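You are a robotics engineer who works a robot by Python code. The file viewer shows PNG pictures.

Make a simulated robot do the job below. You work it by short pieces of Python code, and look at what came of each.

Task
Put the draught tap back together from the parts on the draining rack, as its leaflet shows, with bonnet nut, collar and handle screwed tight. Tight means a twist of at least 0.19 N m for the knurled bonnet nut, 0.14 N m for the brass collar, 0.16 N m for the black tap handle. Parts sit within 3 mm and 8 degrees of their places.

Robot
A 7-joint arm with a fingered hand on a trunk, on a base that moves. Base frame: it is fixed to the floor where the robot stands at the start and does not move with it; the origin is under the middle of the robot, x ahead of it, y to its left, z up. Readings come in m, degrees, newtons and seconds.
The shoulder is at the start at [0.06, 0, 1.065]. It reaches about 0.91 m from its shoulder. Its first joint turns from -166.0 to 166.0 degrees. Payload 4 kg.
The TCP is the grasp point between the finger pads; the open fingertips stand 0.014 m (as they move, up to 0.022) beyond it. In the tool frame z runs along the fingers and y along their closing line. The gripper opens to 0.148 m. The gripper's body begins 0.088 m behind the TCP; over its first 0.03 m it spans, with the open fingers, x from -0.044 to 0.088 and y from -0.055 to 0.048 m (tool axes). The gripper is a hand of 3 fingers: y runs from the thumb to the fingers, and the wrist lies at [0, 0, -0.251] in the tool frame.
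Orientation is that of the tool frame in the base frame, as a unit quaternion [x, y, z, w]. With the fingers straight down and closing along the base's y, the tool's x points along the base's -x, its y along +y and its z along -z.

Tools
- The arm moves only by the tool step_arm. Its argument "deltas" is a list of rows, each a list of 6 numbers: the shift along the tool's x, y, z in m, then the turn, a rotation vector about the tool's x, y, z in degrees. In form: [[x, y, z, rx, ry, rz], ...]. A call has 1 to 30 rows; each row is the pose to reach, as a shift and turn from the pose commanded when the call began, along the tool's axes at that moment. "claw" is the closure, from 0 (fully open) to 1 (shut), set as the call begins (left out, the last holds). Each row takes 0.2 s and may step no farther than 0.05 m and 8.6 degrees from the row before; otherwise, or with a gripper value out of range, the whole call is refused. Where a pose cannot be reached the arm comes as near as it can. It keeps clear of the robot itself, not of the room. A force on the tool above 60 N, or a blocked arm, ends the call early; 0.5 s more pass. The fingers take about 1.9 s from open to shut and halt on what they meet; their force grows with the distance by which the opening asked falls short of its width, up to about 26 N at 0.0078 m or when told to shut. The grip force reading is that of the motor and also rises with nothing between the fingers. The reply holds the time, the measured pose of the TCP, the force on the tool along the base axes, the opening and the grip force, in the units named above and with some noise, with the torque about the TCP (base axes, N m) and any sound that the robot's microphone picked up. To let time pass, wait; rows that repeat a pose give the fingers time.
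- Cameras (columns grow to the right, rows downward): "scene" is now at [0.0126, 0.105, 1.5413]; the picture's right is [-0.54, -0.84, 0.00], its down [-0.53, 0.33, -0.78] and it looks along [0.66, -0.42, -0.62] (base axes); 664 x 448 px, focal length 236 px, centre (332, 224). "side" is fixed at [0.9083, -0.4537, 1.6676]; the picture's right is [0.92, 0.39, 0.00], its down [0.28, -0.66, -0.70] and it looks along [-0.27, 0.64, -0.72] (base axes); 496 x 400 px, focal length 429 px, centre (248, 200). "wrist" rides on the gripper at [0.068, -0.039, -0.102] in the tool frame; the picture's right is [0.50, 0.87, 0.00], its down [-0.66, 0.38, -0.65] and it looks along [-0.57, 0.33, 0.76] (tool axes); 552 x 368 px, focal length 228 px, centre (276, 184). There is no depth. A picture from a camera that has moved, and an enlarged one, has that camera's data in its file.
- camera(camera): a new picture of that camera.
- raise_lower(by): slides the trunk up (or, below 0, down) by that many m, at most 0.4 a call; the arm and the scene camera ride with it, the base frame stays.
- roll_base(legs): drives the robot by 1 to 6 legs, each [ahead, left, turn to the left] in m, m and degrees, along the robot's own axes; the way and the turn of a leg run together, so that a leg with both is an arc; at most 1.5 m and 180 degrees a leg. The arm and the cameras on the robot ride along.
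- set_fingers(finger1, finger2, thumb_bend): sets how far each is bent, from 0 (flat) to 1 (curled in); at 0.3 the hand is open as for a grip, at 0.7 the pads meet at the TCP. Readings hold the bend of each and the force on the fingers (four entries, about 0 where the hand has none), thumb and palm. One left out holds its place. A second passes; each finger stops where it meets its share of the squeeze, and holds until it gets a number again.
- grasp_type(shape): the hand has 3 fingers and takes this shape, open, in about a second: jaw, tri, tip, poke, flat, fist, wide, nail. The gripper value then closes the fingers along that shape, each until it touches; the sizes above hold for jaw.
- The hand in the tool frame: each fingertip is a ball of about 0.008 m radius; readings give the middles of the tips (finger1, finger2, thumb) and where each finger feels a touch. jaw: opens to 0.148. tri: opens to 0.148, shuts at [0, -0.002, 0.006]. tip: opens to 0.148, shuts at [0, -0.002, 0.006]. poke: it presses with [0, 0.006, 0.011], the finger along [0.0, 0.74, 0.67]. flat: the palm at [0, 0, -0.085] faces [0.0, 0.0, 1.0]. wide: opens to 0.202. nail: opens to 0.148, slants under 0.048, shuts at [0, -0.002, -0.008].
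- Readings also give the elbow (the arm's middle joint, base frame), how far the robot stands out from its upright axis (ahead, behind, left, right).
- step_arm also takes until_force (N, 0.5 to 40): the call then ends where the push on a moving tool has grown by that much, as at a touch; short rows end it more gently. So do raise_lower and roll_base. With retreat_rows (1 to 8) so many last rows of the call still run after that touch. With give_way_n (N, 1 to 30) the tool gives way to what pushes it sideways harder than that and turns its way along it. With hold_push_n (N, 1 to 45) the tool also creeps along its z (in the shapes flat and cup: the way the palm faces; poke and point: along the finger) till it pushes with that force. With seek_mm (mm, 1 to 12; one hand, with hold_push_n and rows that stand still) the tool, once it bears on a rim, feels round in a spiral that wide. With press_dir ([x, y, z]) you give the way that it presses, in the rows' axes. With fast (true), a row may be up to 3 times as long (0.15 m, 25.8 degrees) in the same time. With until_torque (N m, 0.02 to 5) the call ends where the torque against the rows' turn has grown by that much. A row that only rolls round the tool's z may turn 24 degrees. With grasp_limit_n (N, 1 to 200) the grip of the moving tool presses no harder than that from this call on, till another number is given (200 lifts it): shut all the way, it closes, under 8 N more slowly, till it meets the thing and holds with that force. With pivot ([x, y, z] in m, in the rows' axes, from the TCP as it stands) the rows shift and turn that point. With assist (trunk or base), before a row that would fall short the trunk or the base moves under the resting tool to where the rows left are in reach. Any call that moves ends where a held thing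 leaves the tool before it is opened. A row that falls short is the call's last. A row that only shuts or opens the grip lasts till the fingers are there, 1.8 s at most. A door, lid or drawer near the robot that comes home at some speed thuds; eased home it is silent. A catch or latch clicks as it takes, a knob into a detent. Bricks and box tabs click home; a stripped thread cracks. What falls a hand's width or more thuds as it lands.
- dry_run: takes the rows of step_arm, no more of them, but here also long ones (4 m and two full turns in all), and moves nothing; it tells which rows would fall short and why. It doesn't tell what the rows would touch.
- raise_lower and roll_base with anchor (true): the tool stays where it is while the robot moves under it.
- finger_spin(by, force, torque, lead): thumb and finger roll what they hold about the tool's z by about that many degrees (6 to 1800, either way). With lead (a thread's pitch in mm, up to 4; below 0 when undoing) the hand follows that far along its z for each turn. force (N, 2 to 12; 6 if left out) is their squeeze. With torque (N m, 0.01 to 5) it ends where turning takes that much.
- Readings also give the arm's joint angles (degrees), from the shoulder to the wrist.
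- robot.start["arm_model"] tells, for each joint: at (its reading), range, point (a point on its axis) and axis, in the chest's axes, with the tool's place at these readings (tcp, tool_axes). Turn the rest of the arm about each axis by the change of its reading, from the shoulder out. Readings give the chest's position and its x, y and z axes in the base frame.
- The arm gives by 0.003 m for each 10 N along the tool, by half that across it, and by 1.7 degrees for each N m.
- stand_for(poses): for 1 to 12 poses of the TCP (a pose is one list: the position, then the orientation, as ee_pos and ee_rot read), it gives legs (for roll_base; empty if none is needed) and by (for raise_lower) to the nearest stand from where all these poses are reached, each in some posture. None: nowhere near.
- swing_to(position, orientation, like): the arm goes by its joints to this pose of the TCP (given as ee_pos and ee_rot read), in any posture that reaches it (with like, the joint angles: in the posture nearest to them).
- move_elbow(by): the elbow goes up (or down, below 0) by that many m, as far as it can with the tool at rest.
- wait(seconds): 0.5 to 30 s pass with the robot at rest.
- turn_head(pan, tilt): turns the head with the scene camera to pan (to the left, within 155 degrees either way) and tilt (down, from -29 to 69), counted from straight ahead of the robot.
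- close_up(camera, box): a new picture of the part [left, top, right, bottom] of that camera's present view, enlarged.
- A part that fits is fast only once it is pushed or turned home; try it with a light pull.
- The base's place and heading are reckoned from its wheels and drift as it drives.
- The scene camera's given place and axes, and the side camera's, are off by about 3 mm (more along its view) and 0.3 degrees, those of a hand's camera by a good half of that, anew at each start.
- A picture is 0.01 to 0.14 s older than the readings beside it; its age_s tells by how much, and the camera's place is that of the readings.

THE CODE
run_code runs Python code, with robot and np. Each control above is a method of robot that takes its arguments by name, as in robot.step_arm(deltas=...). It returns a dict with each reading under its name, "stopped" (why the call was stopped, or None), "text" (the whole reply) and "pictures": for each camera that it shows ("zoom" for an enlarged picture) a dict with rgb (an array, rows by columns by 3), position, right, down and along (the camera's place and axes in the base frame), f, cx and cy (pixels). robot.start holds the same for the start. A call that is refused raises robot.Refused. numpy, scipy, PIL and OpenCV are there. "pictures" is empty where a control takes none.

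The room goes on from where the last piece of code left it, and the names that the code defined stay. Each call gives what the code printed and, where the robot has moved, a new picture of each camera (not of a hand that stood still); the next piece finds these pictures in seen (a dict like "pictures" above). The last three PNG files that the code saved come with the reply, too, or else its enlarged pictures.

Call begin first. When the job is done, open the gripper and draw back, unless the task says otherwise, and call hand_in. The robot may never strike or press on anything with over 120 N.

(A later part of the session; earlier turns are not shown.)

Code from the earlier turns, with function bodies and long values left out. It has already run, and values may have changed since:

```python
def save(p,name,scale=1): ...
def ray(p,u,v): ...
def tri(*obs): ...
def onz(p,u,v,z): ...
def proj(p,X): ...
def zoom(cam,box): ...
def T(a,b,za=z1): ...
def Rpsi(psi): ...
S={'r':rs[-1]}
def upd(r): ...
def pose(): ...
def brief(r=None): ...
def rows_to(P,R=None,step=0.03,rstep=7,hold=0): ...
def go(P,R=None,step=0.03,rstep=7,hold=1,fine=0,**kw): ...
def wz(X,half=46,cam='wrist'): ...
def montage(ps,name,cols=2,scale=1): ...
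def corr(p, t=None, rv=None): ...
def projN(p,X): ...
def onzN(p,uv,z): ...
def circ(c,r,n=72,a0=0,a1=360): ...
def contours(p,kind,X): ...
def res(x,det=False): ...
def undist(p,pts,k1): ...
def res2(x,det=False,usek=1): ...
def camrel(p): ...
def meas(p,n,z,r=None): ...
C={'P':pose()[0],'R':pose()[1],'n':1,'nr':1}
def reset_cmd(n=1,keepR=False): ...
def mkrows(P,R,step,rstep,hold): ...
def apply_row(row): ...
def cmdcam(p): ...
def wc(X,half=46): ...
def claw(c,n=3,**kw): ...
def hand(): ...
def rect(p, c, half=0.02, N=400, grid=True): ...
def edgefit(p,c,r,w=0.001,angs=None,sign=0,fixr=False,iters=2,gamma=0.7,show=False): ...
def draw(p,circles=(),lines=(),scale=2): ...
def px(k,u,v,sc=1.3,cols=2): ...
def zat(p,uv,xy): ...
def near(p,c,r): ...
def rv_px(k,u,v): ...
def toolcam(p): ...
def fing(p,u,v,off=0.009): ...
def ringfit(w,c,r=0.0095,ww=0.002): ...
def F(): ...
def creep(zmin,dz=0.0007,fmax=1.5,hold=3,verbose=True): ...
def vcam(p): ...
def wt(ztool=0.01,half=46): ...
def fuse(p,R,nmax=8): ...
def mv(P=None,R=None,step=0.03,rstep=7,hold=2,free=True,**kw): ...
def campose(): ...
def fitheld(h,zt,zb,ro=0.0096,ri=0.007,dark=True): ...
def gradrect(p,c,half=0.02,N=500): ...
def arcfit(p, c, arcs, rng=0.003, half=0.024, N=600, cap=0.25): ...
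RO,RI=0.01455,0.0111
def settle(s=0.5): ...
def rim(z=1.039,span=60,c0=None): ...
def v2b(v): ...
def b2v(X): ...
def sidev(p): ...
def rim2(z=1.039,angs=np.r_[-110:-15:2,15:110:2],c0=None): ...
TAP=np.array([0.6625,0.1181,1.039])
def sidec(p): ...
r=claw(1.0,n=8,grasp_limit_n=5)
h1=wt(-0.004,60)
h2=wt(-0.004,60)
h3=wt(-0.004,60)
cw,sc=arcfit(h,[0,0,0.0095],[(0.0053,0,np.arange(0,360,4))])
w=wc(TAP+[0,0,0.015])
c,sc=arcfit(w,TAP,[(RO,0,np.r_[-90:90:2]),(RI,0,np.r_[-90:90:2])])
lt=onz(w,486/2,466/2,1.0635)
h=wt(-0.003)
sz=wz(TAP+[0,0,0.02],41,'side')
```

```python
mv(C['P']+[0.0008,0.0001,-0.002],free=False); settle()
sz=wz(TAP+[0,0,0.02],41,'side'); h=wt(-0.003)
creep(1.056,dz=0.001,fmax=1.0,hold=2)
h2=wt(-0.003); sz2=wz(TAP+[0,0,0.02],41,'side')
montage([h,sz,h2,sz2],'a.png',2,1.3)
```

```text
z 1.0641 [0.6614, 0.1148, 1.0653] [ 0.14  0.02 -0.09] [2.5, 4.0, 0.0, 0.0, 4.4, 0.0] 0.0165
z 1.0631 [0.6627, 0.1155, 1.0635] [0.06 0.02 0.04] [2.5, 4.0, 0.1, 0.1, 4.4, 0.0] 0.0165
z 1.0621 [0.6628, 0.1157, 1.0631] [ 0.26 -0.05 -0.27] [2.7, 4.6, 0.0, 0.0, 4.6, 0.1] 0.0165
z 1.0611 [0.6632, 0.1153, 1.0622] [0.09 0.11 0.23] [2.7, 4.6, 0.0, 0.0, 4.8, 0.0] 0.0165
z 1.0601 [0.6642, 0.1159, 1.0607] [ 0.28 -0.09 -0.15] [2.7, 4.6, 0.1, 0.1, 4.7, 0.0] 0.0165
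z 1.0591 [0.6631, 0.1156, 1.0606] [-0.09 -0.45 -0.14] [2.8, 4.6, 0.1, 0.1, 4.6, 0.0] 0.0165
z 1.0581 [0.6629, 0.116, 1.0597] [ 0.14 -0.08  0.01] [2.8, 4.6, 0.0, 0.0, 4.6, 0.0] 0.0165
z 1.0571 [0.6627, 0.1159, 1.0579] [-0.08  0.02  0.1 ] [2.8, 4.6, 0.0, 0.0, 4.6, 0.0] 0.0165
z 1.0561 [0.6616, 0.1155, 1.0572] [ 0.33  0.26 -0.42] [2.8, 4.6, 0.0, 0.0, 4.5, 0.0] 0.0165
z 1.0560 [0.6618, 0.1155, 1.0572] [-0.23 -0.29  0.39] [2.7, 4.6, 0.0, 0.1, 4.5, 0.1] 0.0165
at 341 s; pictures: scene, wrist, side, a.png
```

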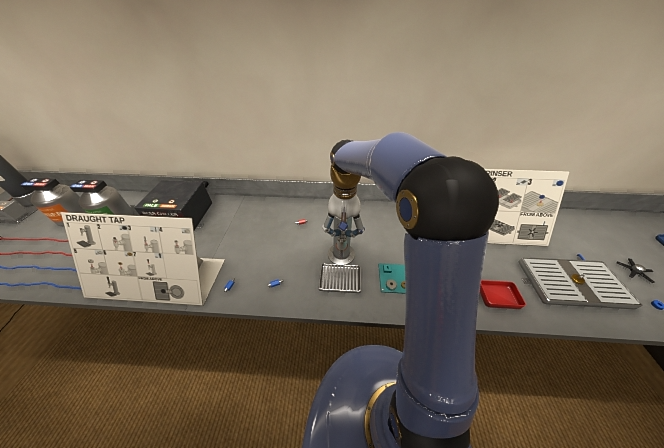

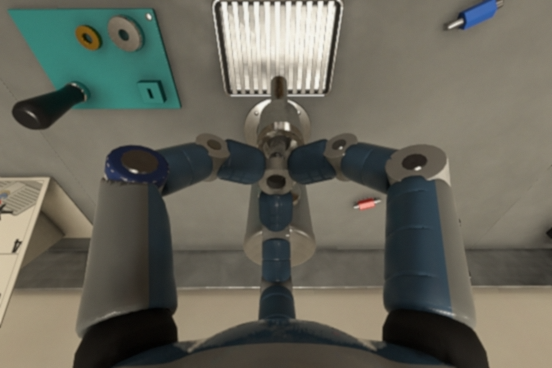

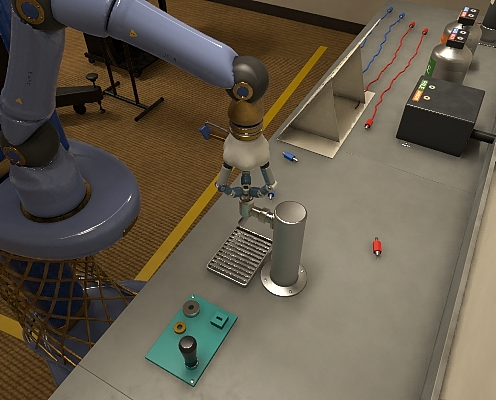

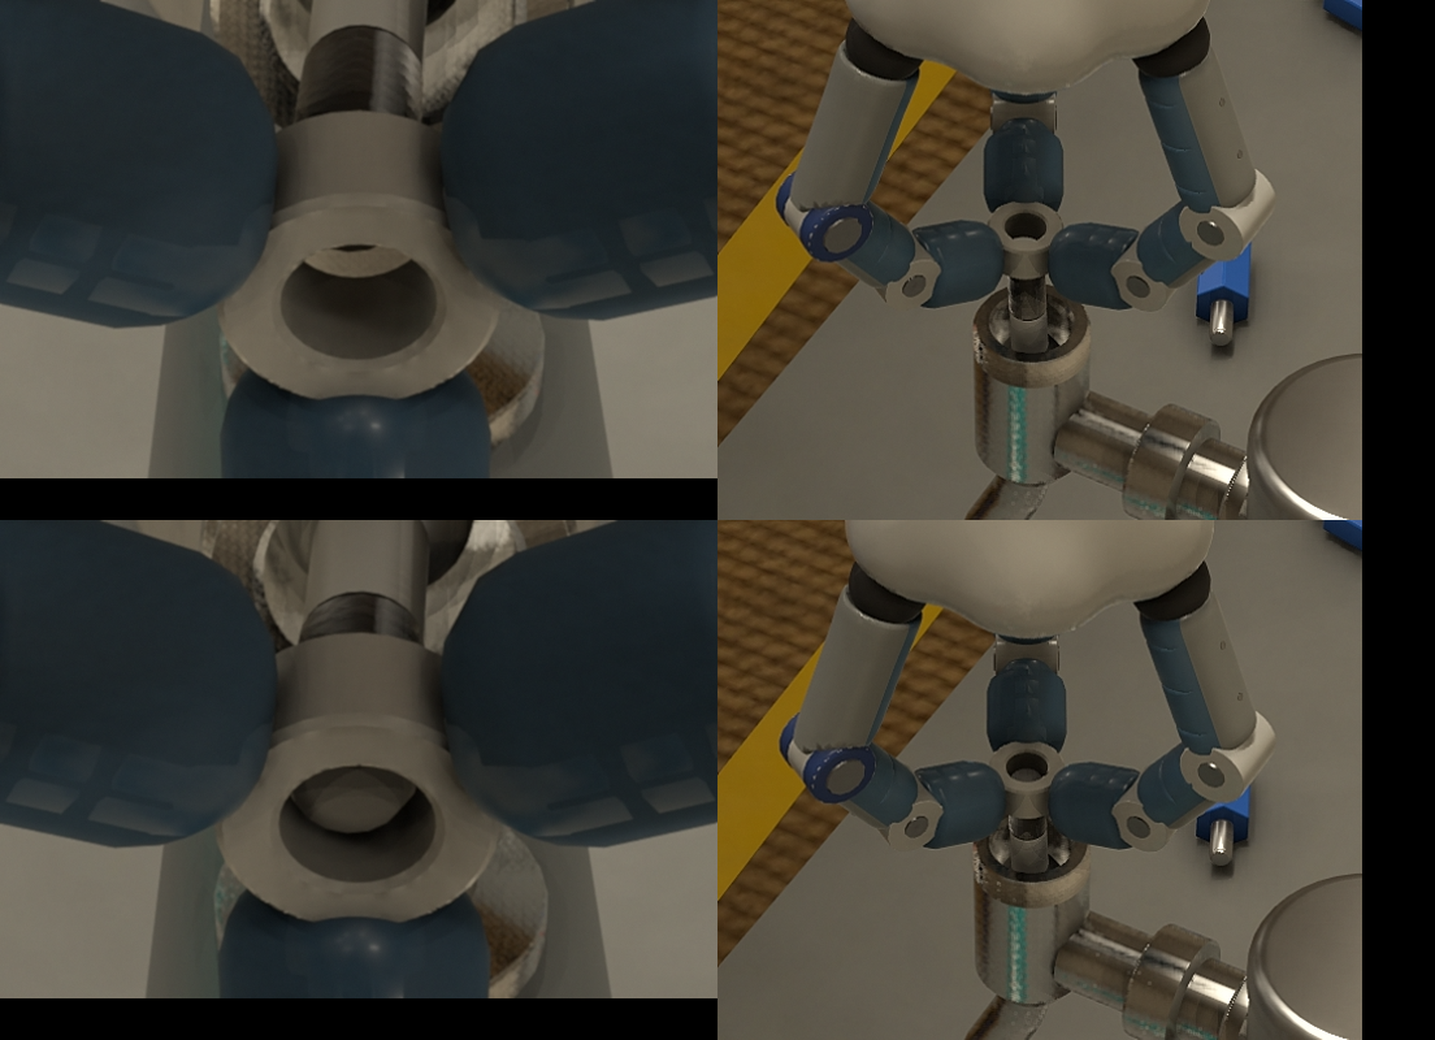

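```python
mv(C['P']+[0.0,0.0033,-0.002],step=0.001,free=False); brief()
creep(1.042,dz=0.003,fmax=1.0,hold=2); settle()
h=wt(0.0); sz=wz(TAP+[0,0,0.01],41,'side')
save(h,'a.png',2); save(sz,'b.png',2)
```

```text
t 342.8 pos [0.6628, 0.1173, 1.0536] psi -36.3 zax [ 0.001  0.002 -1.   ] F [-0.02, 0.04, 0.05] T [0.0, 0.02, 0.0] w 0.017 ff 4.7 stop None
z 1.0510 [0.6625, 0.1179, 1.0532] [ 0.12 -0.35  0.01] [2.4, 4.4, 0.1, 0.0, 4.0, 0.0] 0.0167
z 1.0480 [0.6619, 0.1172, 1.0482] [ 0.4   0.13 -0.23] [2.5, 4.4, 0.1, 0.0, 4.2, 0.0] 0.0167
z 1.0450 [0.6618, 0.1175, 1.0459] [-0.07  0.09  0.01] [2.6, 4.4, 0.1, 0.0, 4.1, 0.0] 0.0167
z 1.0420 [0.6633, 0.1178, 1.0422] [0.11 0.19 0.19] [2.4, 4.4, 0.0, 0.0, 4.1, 0.0] 0.0167
at 346 s; pictures: scene, wrist, side, a.png, b.png
```

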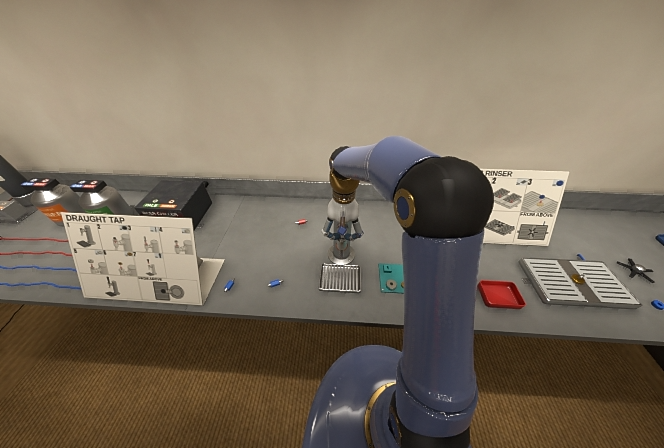

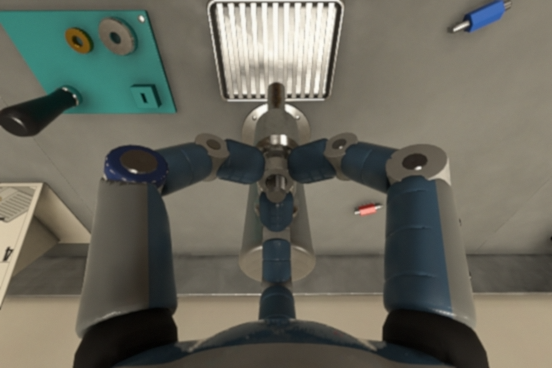

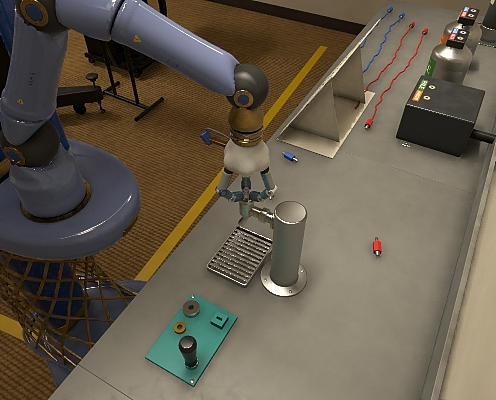

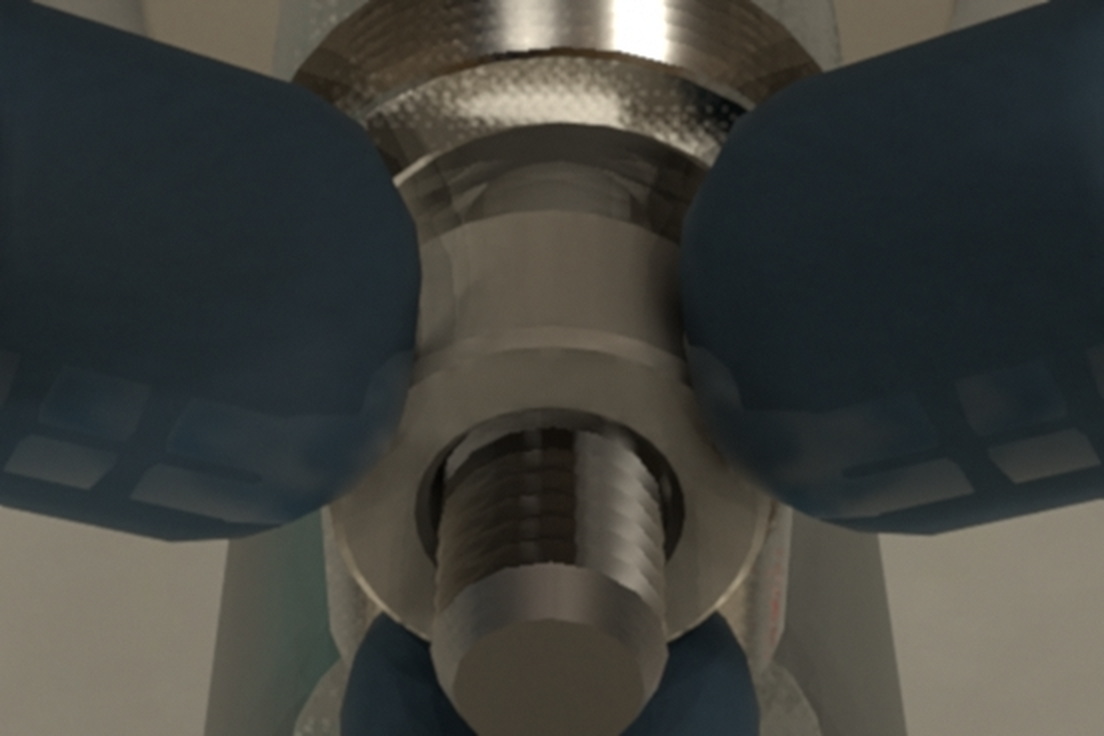

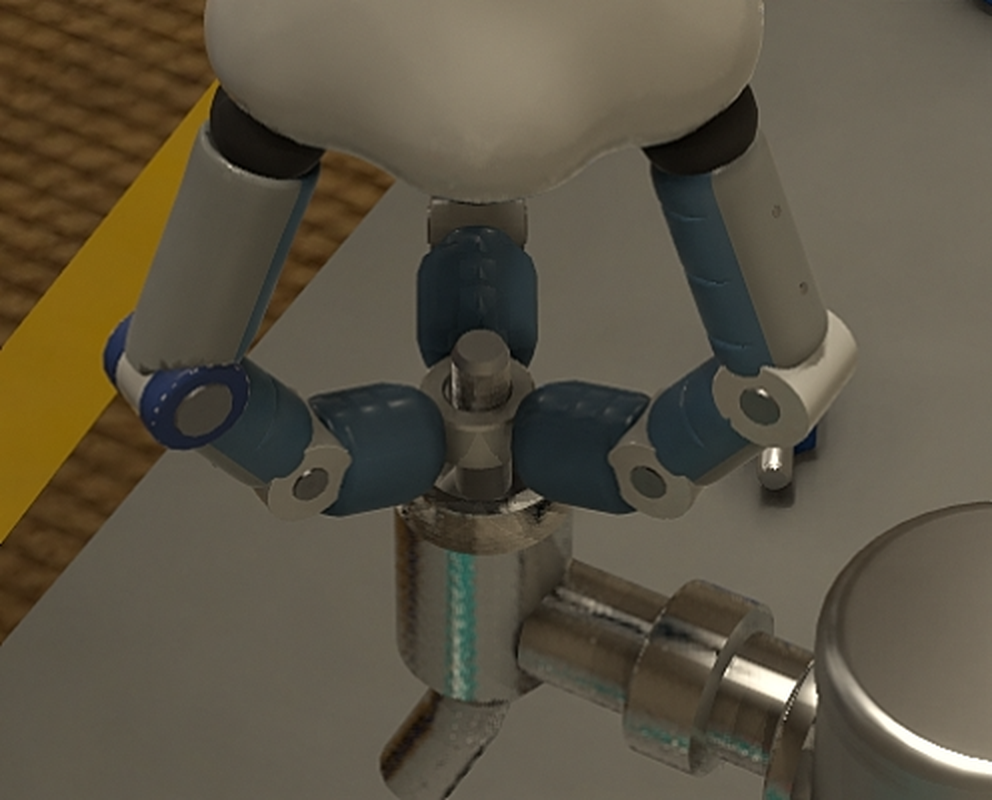

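```python
mv(C['P']+[0.0009,0.0004,-0.001],free=False)
creep(1.035,dz=0.0008,fmax=1.0,hold=2); settle()
h=wt(0.0); sz=wz(TAP+[0,0,0.01],41,'side')
save(h,'a.png',2); save(sz,'b.png',2)
```

```text
z 1.0402 [0.6649, 0.1195, 1.0418] [ 0.04 -0.14 -0.3 ] [2.8, 4.3, 0.0, 0.0, 4.3, 0.1] 0.0168
z 1.0394 [0.665, 0.118, 1.0398] [-0.37  0.25  0.09] [2.7, 4.3, 0.0, 0.0, 4.4, 0.0] 0.0168
z 1.0386 [0.6642, 0.1199, 1.038] [-0.17 -0.55  0.1 ] [2.7, 4.3, 0.0, 0.1, 4.3, 0.0] 0.0168
z 1.0378 [0.6646, 0.1179, 1.0369] [ 0.19 -0.83  0.1 ] [2.7, 4.3, 0.0, 0.0, 4.3, 0.0] 0.0168
z 1.0370 [0.6646, 0.1179, 1.0369] [ 0.08  0.02 -0.13] [2.5, 4.2, 0.1, 0.0, 4.1, 0.1] 0.0168
z 1.0362 [0.6631, 0.1199, 1.0367] [-0.22  0.59  2.14] [2.9, 5.2, 0.0, 0.0, 5.9, 0.0] 0.018
at 352 s; pictures: scene, wrist, side, a.png, b.png
```

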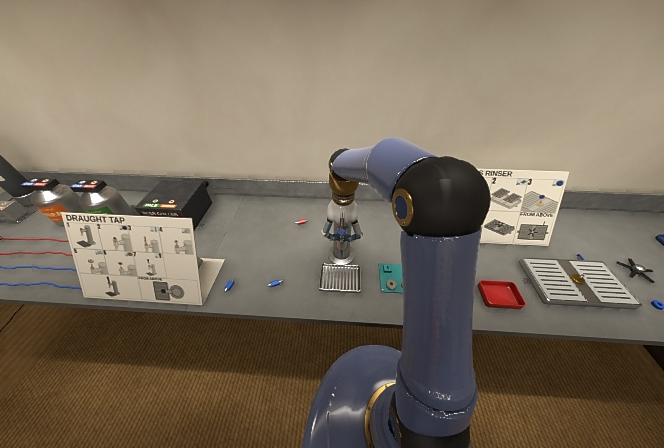

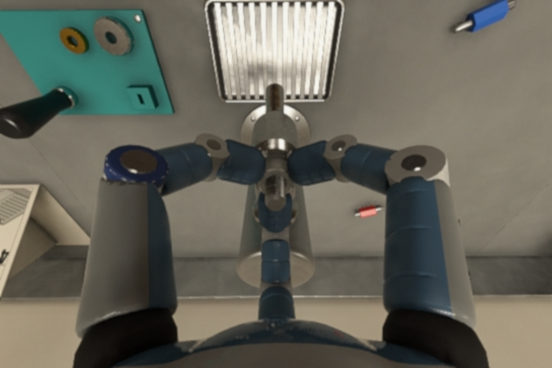

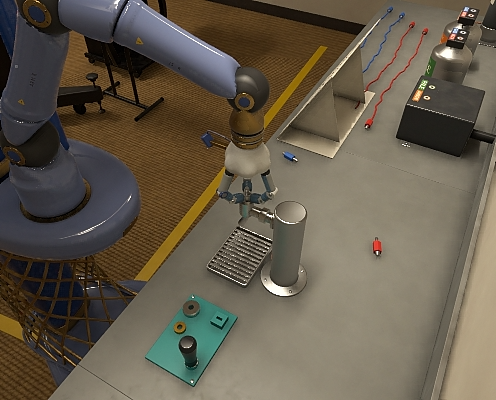

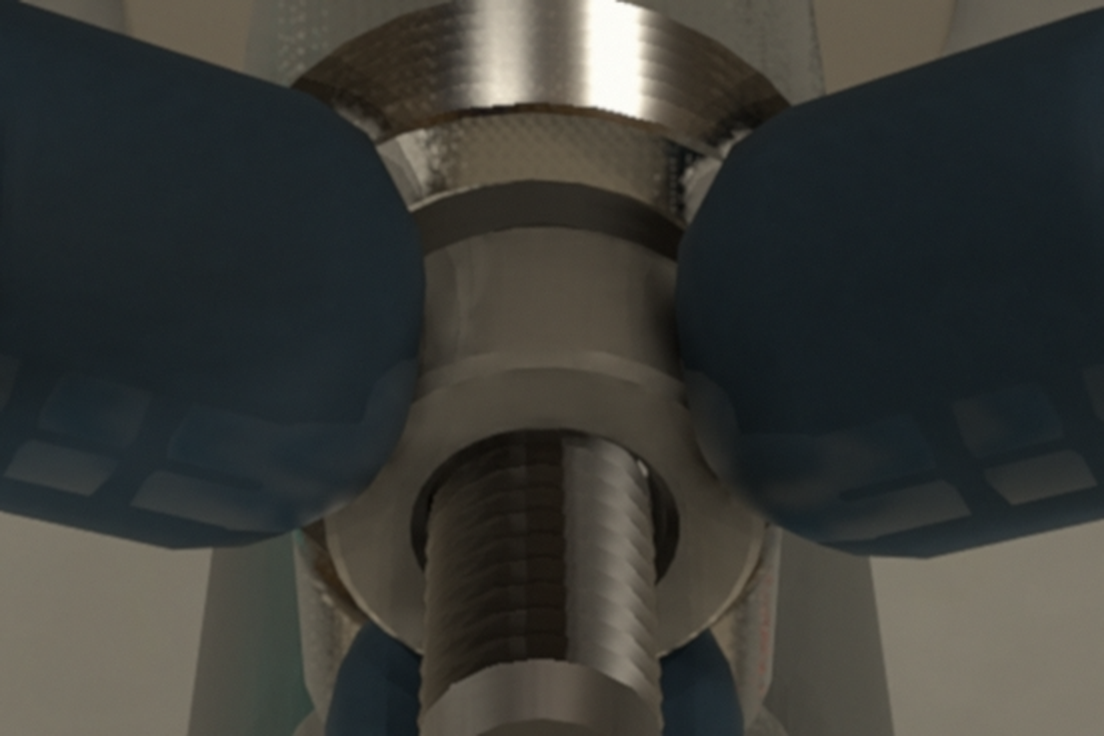

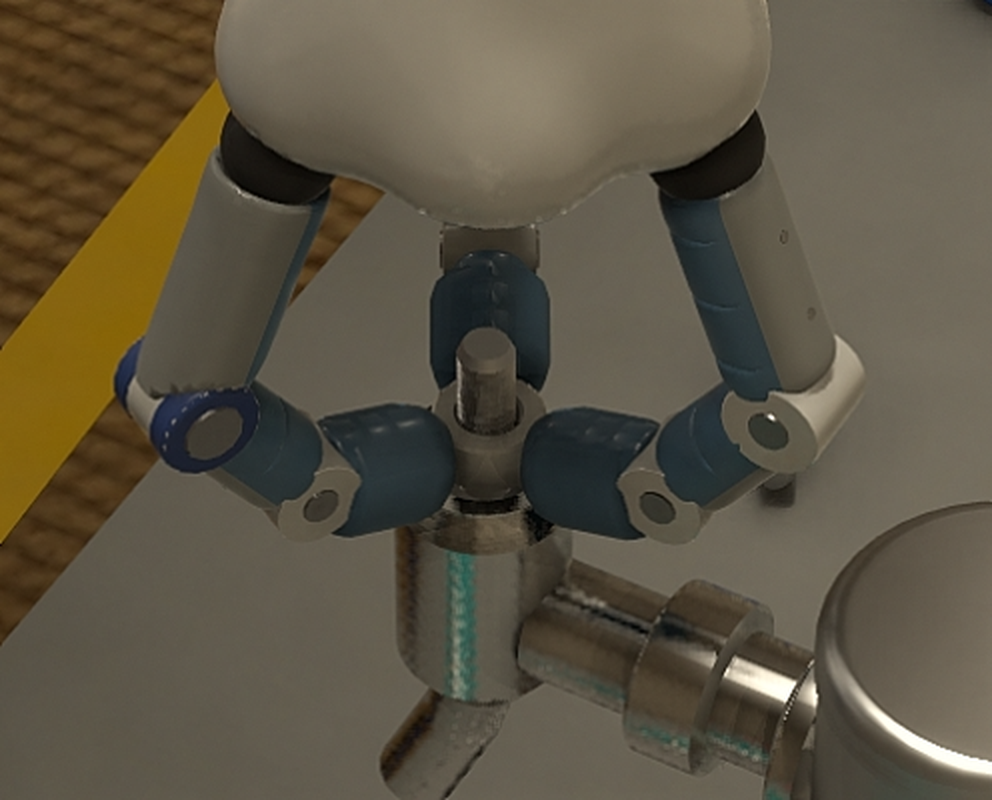

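```python
mv(C['P']+[-0.0005,-0.0003,0.0002],free=False)
claw(0.8,n=5); hand(); brief()
mv(C['P']+[0,0,0.04],step=0.008,free=False); claw(0.4)
mv([0.6625,0.118,1.105],Rpsi(-36)); settle()
w,c,sc=rim2(angs=np.r_[-130:130:2]); print(c,sc)
w=wc(TAP+[0,0,0.008]); save(w,'a.png',2); wlv=w; clv=c
sz=wz(TAP,41,'side'); save(sz,'b.png',2)
```

```text
shape nail w 0.0288 ff 0.2 bend [0.67, 0.67, 0.56] forces [0.0, 0.0, 0.0, 0.1, 0.0, 0.1] tips [[0.0184, 0.0106, -0.0078], [-0.0209, 0.0112, -0.0075], [0.0006, -0.0219, -0.0081]]
t 354.7 pos [0.6632, 0.1199, 1.0365] psi -36.3 zax [ 0.001  0.002 -1.   ] F [-0.16, 0.09, 0.44] T [0.01, -0.01, 0.03] w 0.0288 ff 0.2 stop None
[0.6619 0.1175 1.039 ] 0.7654759727551437
at 359 s; pictures: scene, wrist, side, a.png, b.png
```

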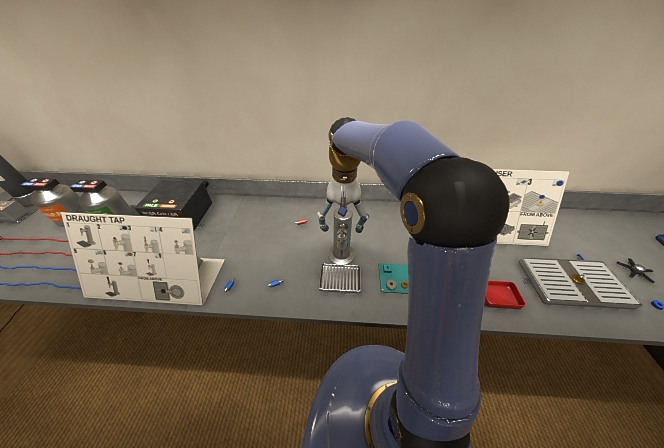

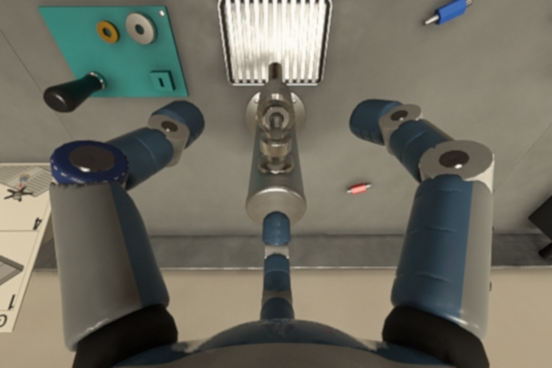

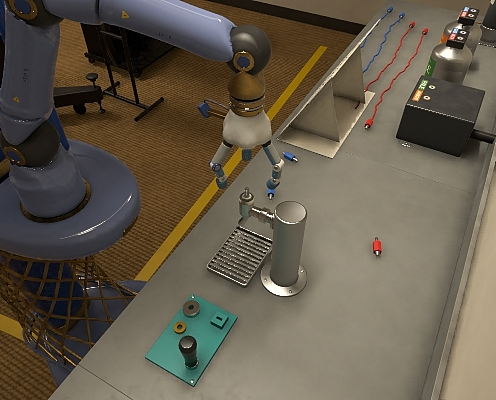

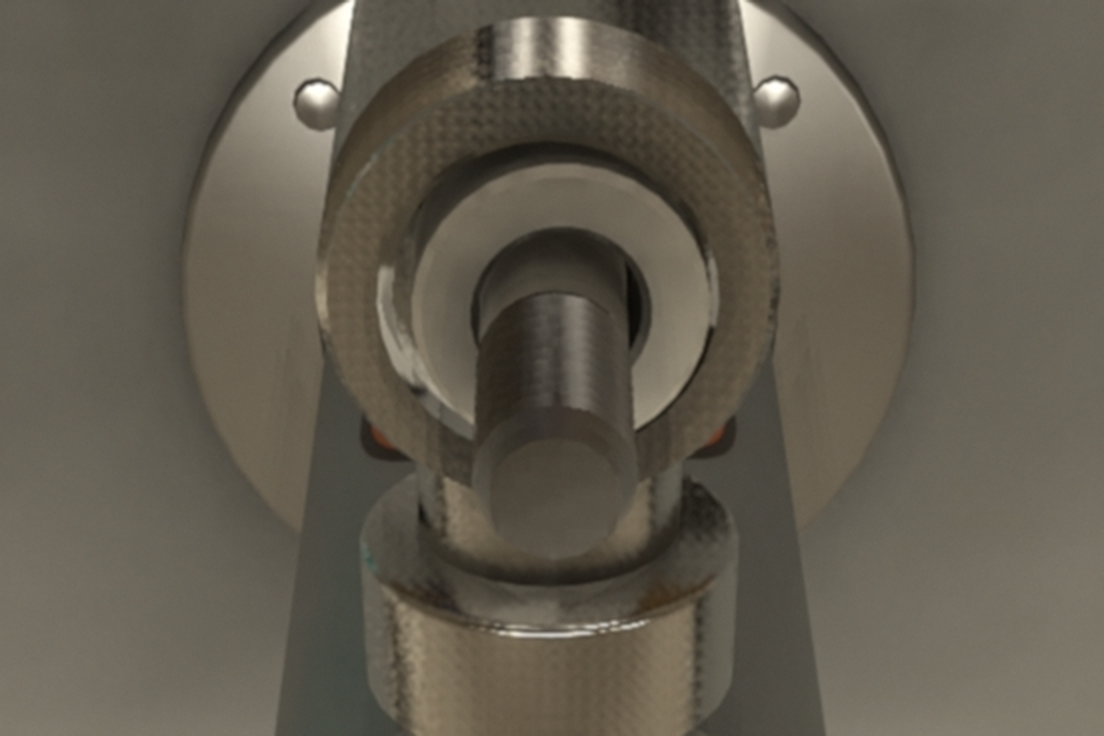

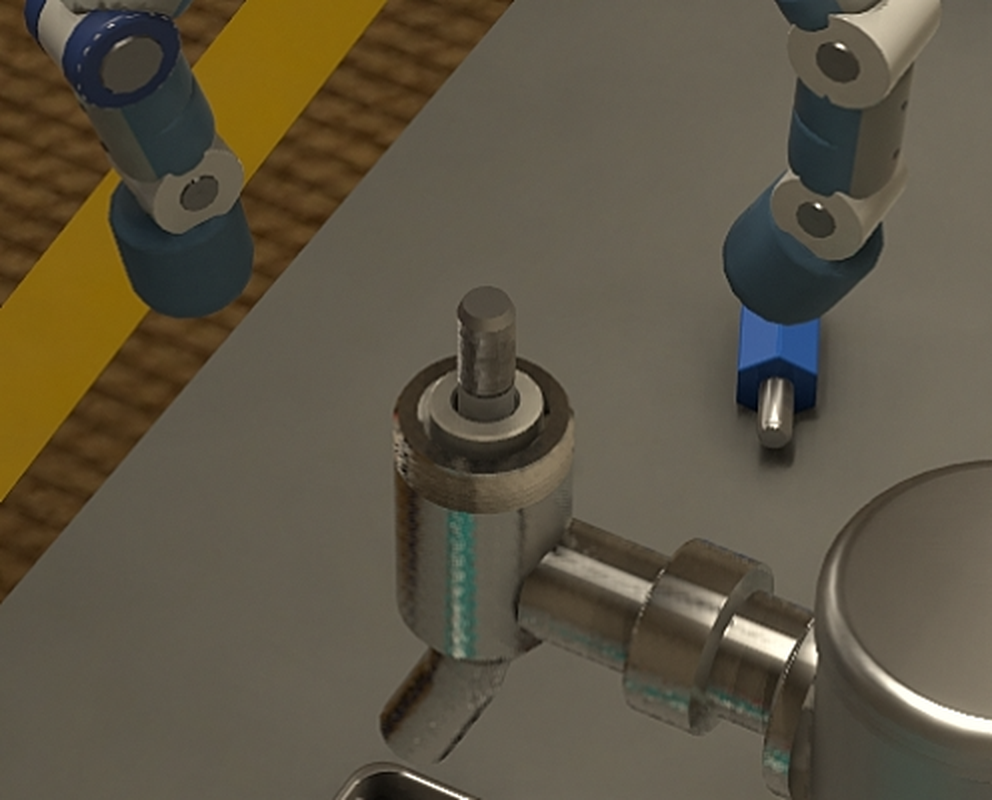

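```python
SOFF=onz(sz,484/2,413/2,1.039)-clv
print('lever top',tri((wlv,555/2,497/2),(sidec(sz),486/2,309/2)), 'rim',clv)
print('white top',tri((wlv,561/2,306/2),(sidec(sz),486/2,403/2)))
ims=[]
for psi in [-126,-200]:
    mv([0.6625,0.118,1.105],Rpsi(psi)); settle()
    w=wc(TAP+[0,0,0.008]); ims.append(w)
montage(ims,'a.png',2,1.4)
```

```text
lever top (array([0.6624, 0.1179, 1.0637]), [0.00013464696393668843, 0.00013464696393672193]) rim [0.6619 0.1175 1.039 ]
white top (array([0.6617, 0.1186, 1.0402]), [0.00020459515063116554, 0.0002045951506313075])
at 366 s; pictures: scene, wrist, side, a.png
```

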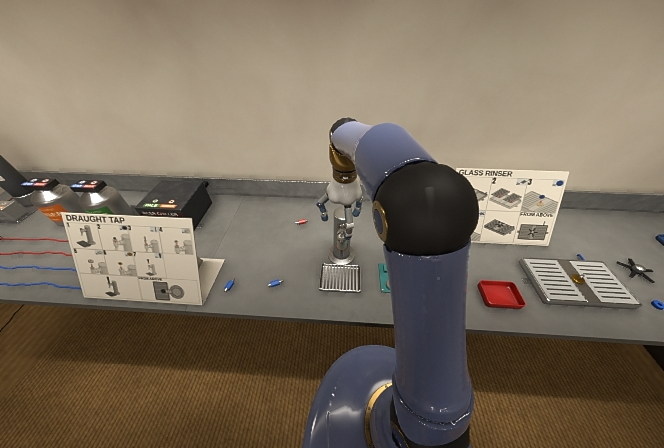

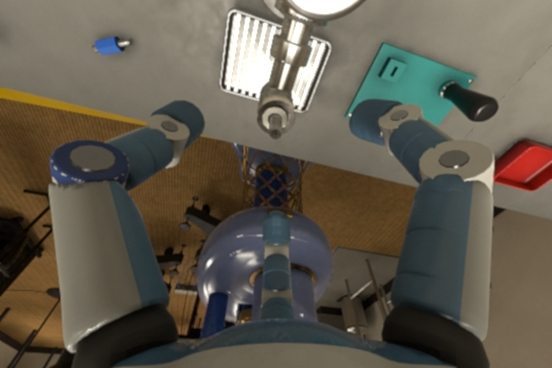

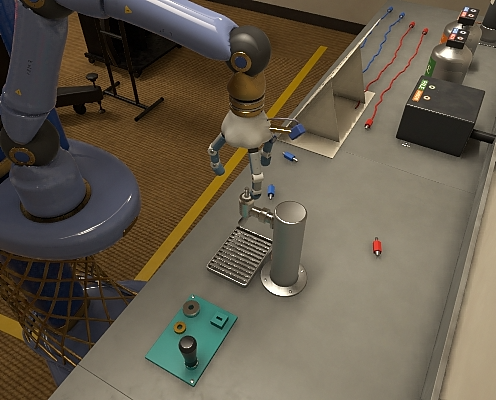

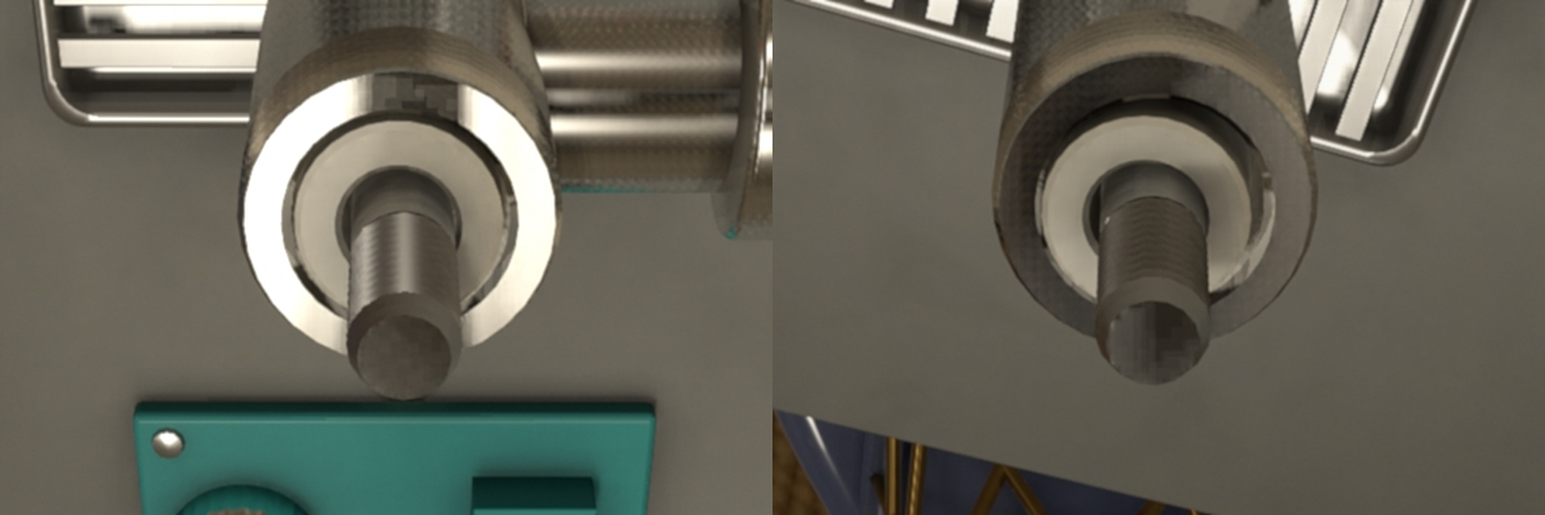

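```python
mv([0.6625,0.118,1.11],Rpsi(-60))
claw(0.69); hand()
NUT=np.array([0.609,-0.060,0.841])
mv([NUT[0],NUT[1],1.09],Rpsi(-60))
mv([NUT[0],NUT[1],0.90],Rpsi(-60),step=0.025); settle()
w=wc(NUT,60); c,sc=arcfit(w,NUT,[(0.0061,0,np.arange(0,360,4)),(0.017,0,np.arange(0,360,4))]); print(c,sc,C['P'])
mv([c[0],c[1],0.852],Rpsi(-60),step=0.01,until_force=2); settle(); brief()
w=wc(NUT,70); c,sc=arcfit(w,c,[(0.0061,0,np.arange(0,360,4)),(0.017,0,np.arange(0,360,4))]); print(c,sc,C['P'])
save({'rgb':draw(w,[(c,0.0061,(255,0,0)),(c,0.017,(0,255,0))])},'a.png')
```

```text
shape nail w 0.0473 ff 0.0 bend [0.62, 0.62, 0.5] forces [0.0, 0.0, 0.0, 0.0, 0.1, 0.0] tips [[0.0259, 0.0144, -0.0074], [-0.0264, 0.0152, -0.008], [0.0003, -0.03, -0.0078]]
[ 0.61   -0.0596  0.841 ] 0.9708322720967762 [ 0.609  -0.0598  0.9   ]
t 380.5 pos [0.6102, -0.0582, 0.8524] psi -60.1 zax [ 0.001  0.002 -1.   ] F [0.18, -0.22, 0.26] T [0.02, -0.01, 0.01] w 0.0475 ff 0.2 stop None
[ 0.61   -0.0605  0.841 ] 0.9575308743337732 [ 0.61   -0.0594  0.8521]
at 381 s; pictures: scene, wrist, side, a.png
```

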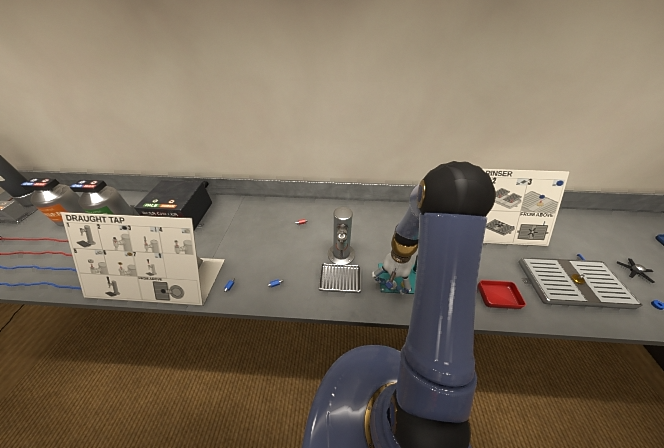

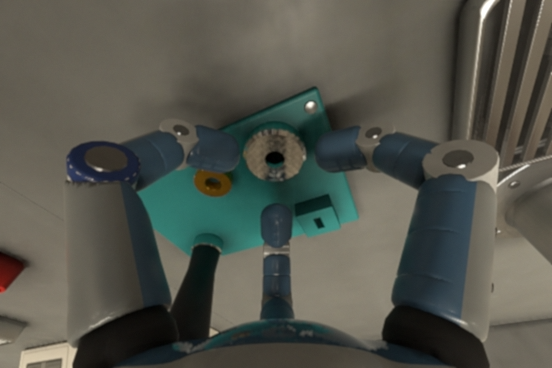

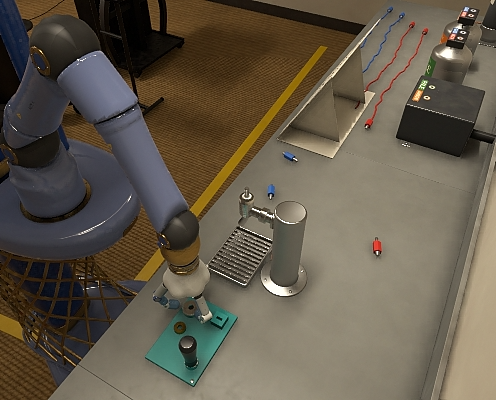

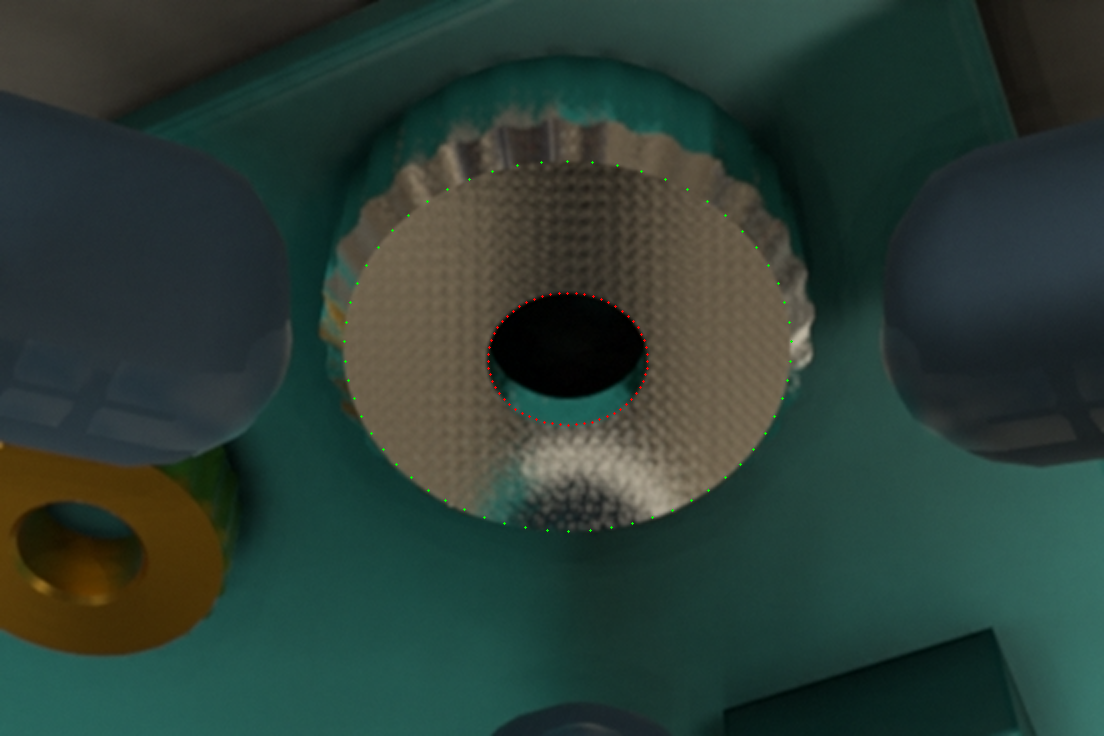

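```python
mv([c[0],c[1],0.834],step=0.003,until_force=2); brief()
creep(0.8255,dz=0.001,fmax=1.8,hold=2)
print(S['r'].get('touch'))
h=wt(-0.008,80); save(h,'b.png',1.5)
```

```text
t 382.5 pos [0.6107, -0.0605, 0.8333] psi -60.1 zax [ 0.001  0.002 -1.   ] F [0.36, 0.4, 0.03] T [-0.02, 0.0, 0.0] w 0.0475 ff 0.1 stop None
z 0.8329 [0.6095, -0.0617, 0.8331] [-0.22 -0.37 -0.5 ] [0.0, 0.0, 0.0, 0.0, 0.0, 0.1] 0.0475
z 0.8319 [0.6098, -0.0606, 0.8312] [ 0.23  0.27 -0.03] [0.0, 0.1, 0.0, 0.1, 0.0, 0.0] 0.0475
z 0.8309 [0.6099, -0.0607, 0.8313] [-0.2  -0.24  0.02] [0.0, 0.1, 0.0, 0.0, 0.1, 0.0] 0.0475
z 0.8299 [0.6104, -0.0603, 0.8297] [-0.23 -0.28 -0.17] [0.1, 0.0, 0.0, 0.0, 0.1, 0.0] 0.0475
z 0.8289 [0.6095, -0.0593, 0.827] [ 0.24 -0.19  0.12] [0.0, 0.1, 0.0, 0.1, 0.0, 0.0] 0.0475
z 0.8279 [0.609, -0.0608, 0.828] [ 0.36 -0.1   0.1 ] [0.1, 0.1, 0.0, 0.1, 0.1, 0.0] 0.0475
z 0.8269 [0.609, -0.0608, 0.8278] [-0.17  0.42  2.66] [1.9, 1.1, 0.0, 0.1, 0.4, 0.1] 0.0475
[[0.0232, 0.0141, 0.0002], [-0.0231, 0.014, -0.0007], None]
at 388 s; pictures: scene, wrist, side, b.png
```

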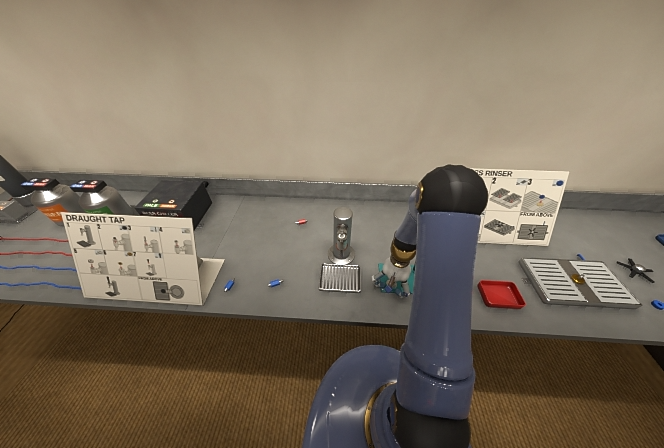

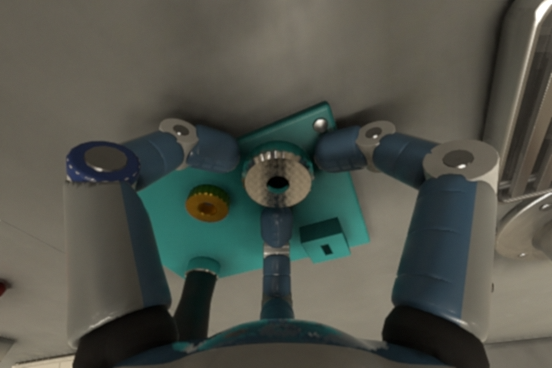

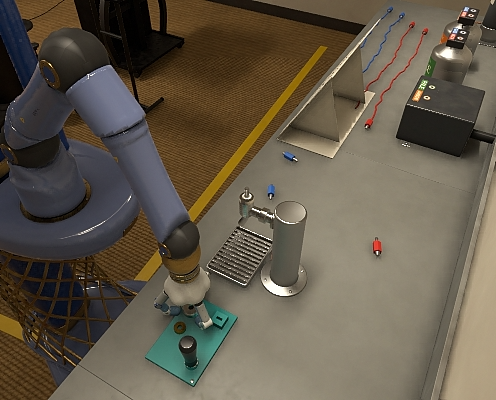

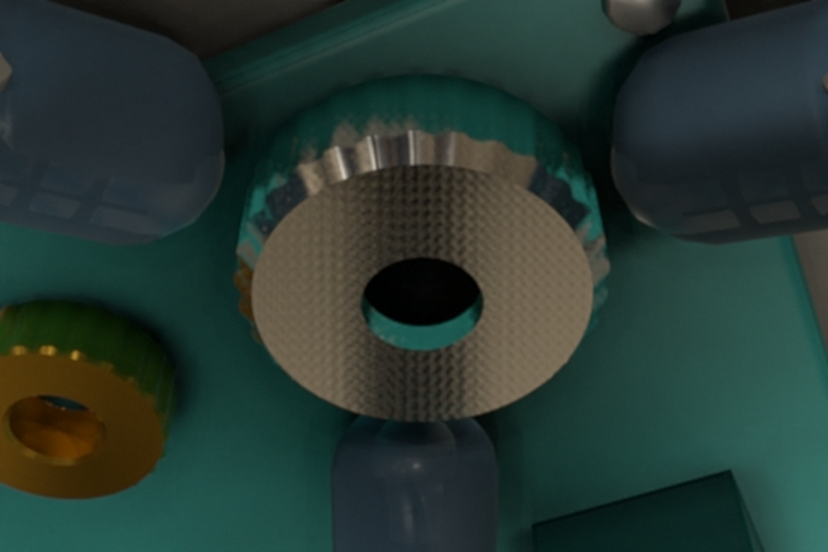

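```python
mv(C['P']-[0,0,0.0004],free=False)
r=claw(1.0,n=9,grasp_limit_n=6); hand(); brief(); print(r.get('touch'))
h1=wt(-0.008,80)
mv(C['P']+[0,0,0.007],step=0.003); hand(); brief(); print(S['r'].get('touch'))
h2=wt(-0.008,80)
upd(robot.wait(seconds=4)); 
mv(C['P']+[0,0,0.006],step=0.005); hand(); print(S['r'].get('touch')); brief()
h3=wt(-0.008,80)
montage([h1,h2,h3],'a.png',2,1.3)
for hh in (h1,h2,h3): print(arcfit(hh,[0,0,0.0135],[(0.0061,0,np.arange(0,360,4)),(0.017,0,np.arange(0,360,4))],rng=0.004,half=0.026))
```

```text
shape nail w 0.0349 ff 5.9 bend [0.66, 0.67, 0.53] forces [4.7, 3.6, 0.0, 0.0, 5.7, 0.1] tips [[0.0216, 0.0125, -0.0093], [-0.0203, 0.0124, -0.009], [-0.001, -0.0262, -0.0098]]
t 390.5 pos [0.6104, -0.0604, 0.8271] psi -60.1 zax [ 0.  0. -1.] F [-0.49, -0.26, 1.94] T [-0.02, 0.03, 0.0] w 0.0349 ff 5.9 stop None
[[0.0177, 0.0091, -0.0087], [-0.0148, 0.0088, -0.0086], [-0.0004, -0.0208, -0.0064]]
shape nail w 0.0345 ff 6.4 bend [0.66, 0.67, 0.53] forces [4.5, 3.6, 0.1, 0.0, 4.3, 0.0] tips [[0.0211, 0.0136, -0.0087], [-0.0203, 0.0124, -0.009], [-0.001, -0.0264, -0.0076]]
t 391.6 pos [0.6093, -0.0607, 0.8331] psi -60.1 zax [ 0.001  0.002 -1.   ] F [0.12, 0.13, -0.23] T [0.02, 0.0, 0.01] w 0.0345 ff 6.4 stop None
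[[0.0161, 0.0088, -0.0093], [-0.0149, 0.009, -0.0088], [0.0013, -0.0198, -0.0087]]
shape nail w 0.0338 ff 6.1 bend [0.66, 0.67, 0.53] forces [4.9, 3.4, 0.0, 0.1, 5.5, 0.1] tips [[0.0214, 0.0121, -0.0078], [-0.0209, 0.0115, -0.0093], [0.0003, -0.0256, -0.0087]]
[[0.0167, 0.0093, -0.0077], [-0.015, 0.0093, -0.009], [0.0019, -0.0202, -0.0073]]
t 396.5 pos [0.6093, -0.0598, 0.8391] psi -60.1 zax [ 0.  0. -1.] F [-0.5, 0.36, -0.49] T [0.01, -0.01, -0.01] w 0.0338 ff 6.1 stop None
(array([-0.0003, -0.0001,  0.0135]), np.float64(0.9743157998122203))
(array([-0.0005, -0.0003,  0.0135]), np.float64(0.9439467958495477))
(array([-0.0009, -0.0004,  0.0135]), np.float64(0.9757142650893195))
at 397 s; pictures: scene, wrist, side, a.png
```

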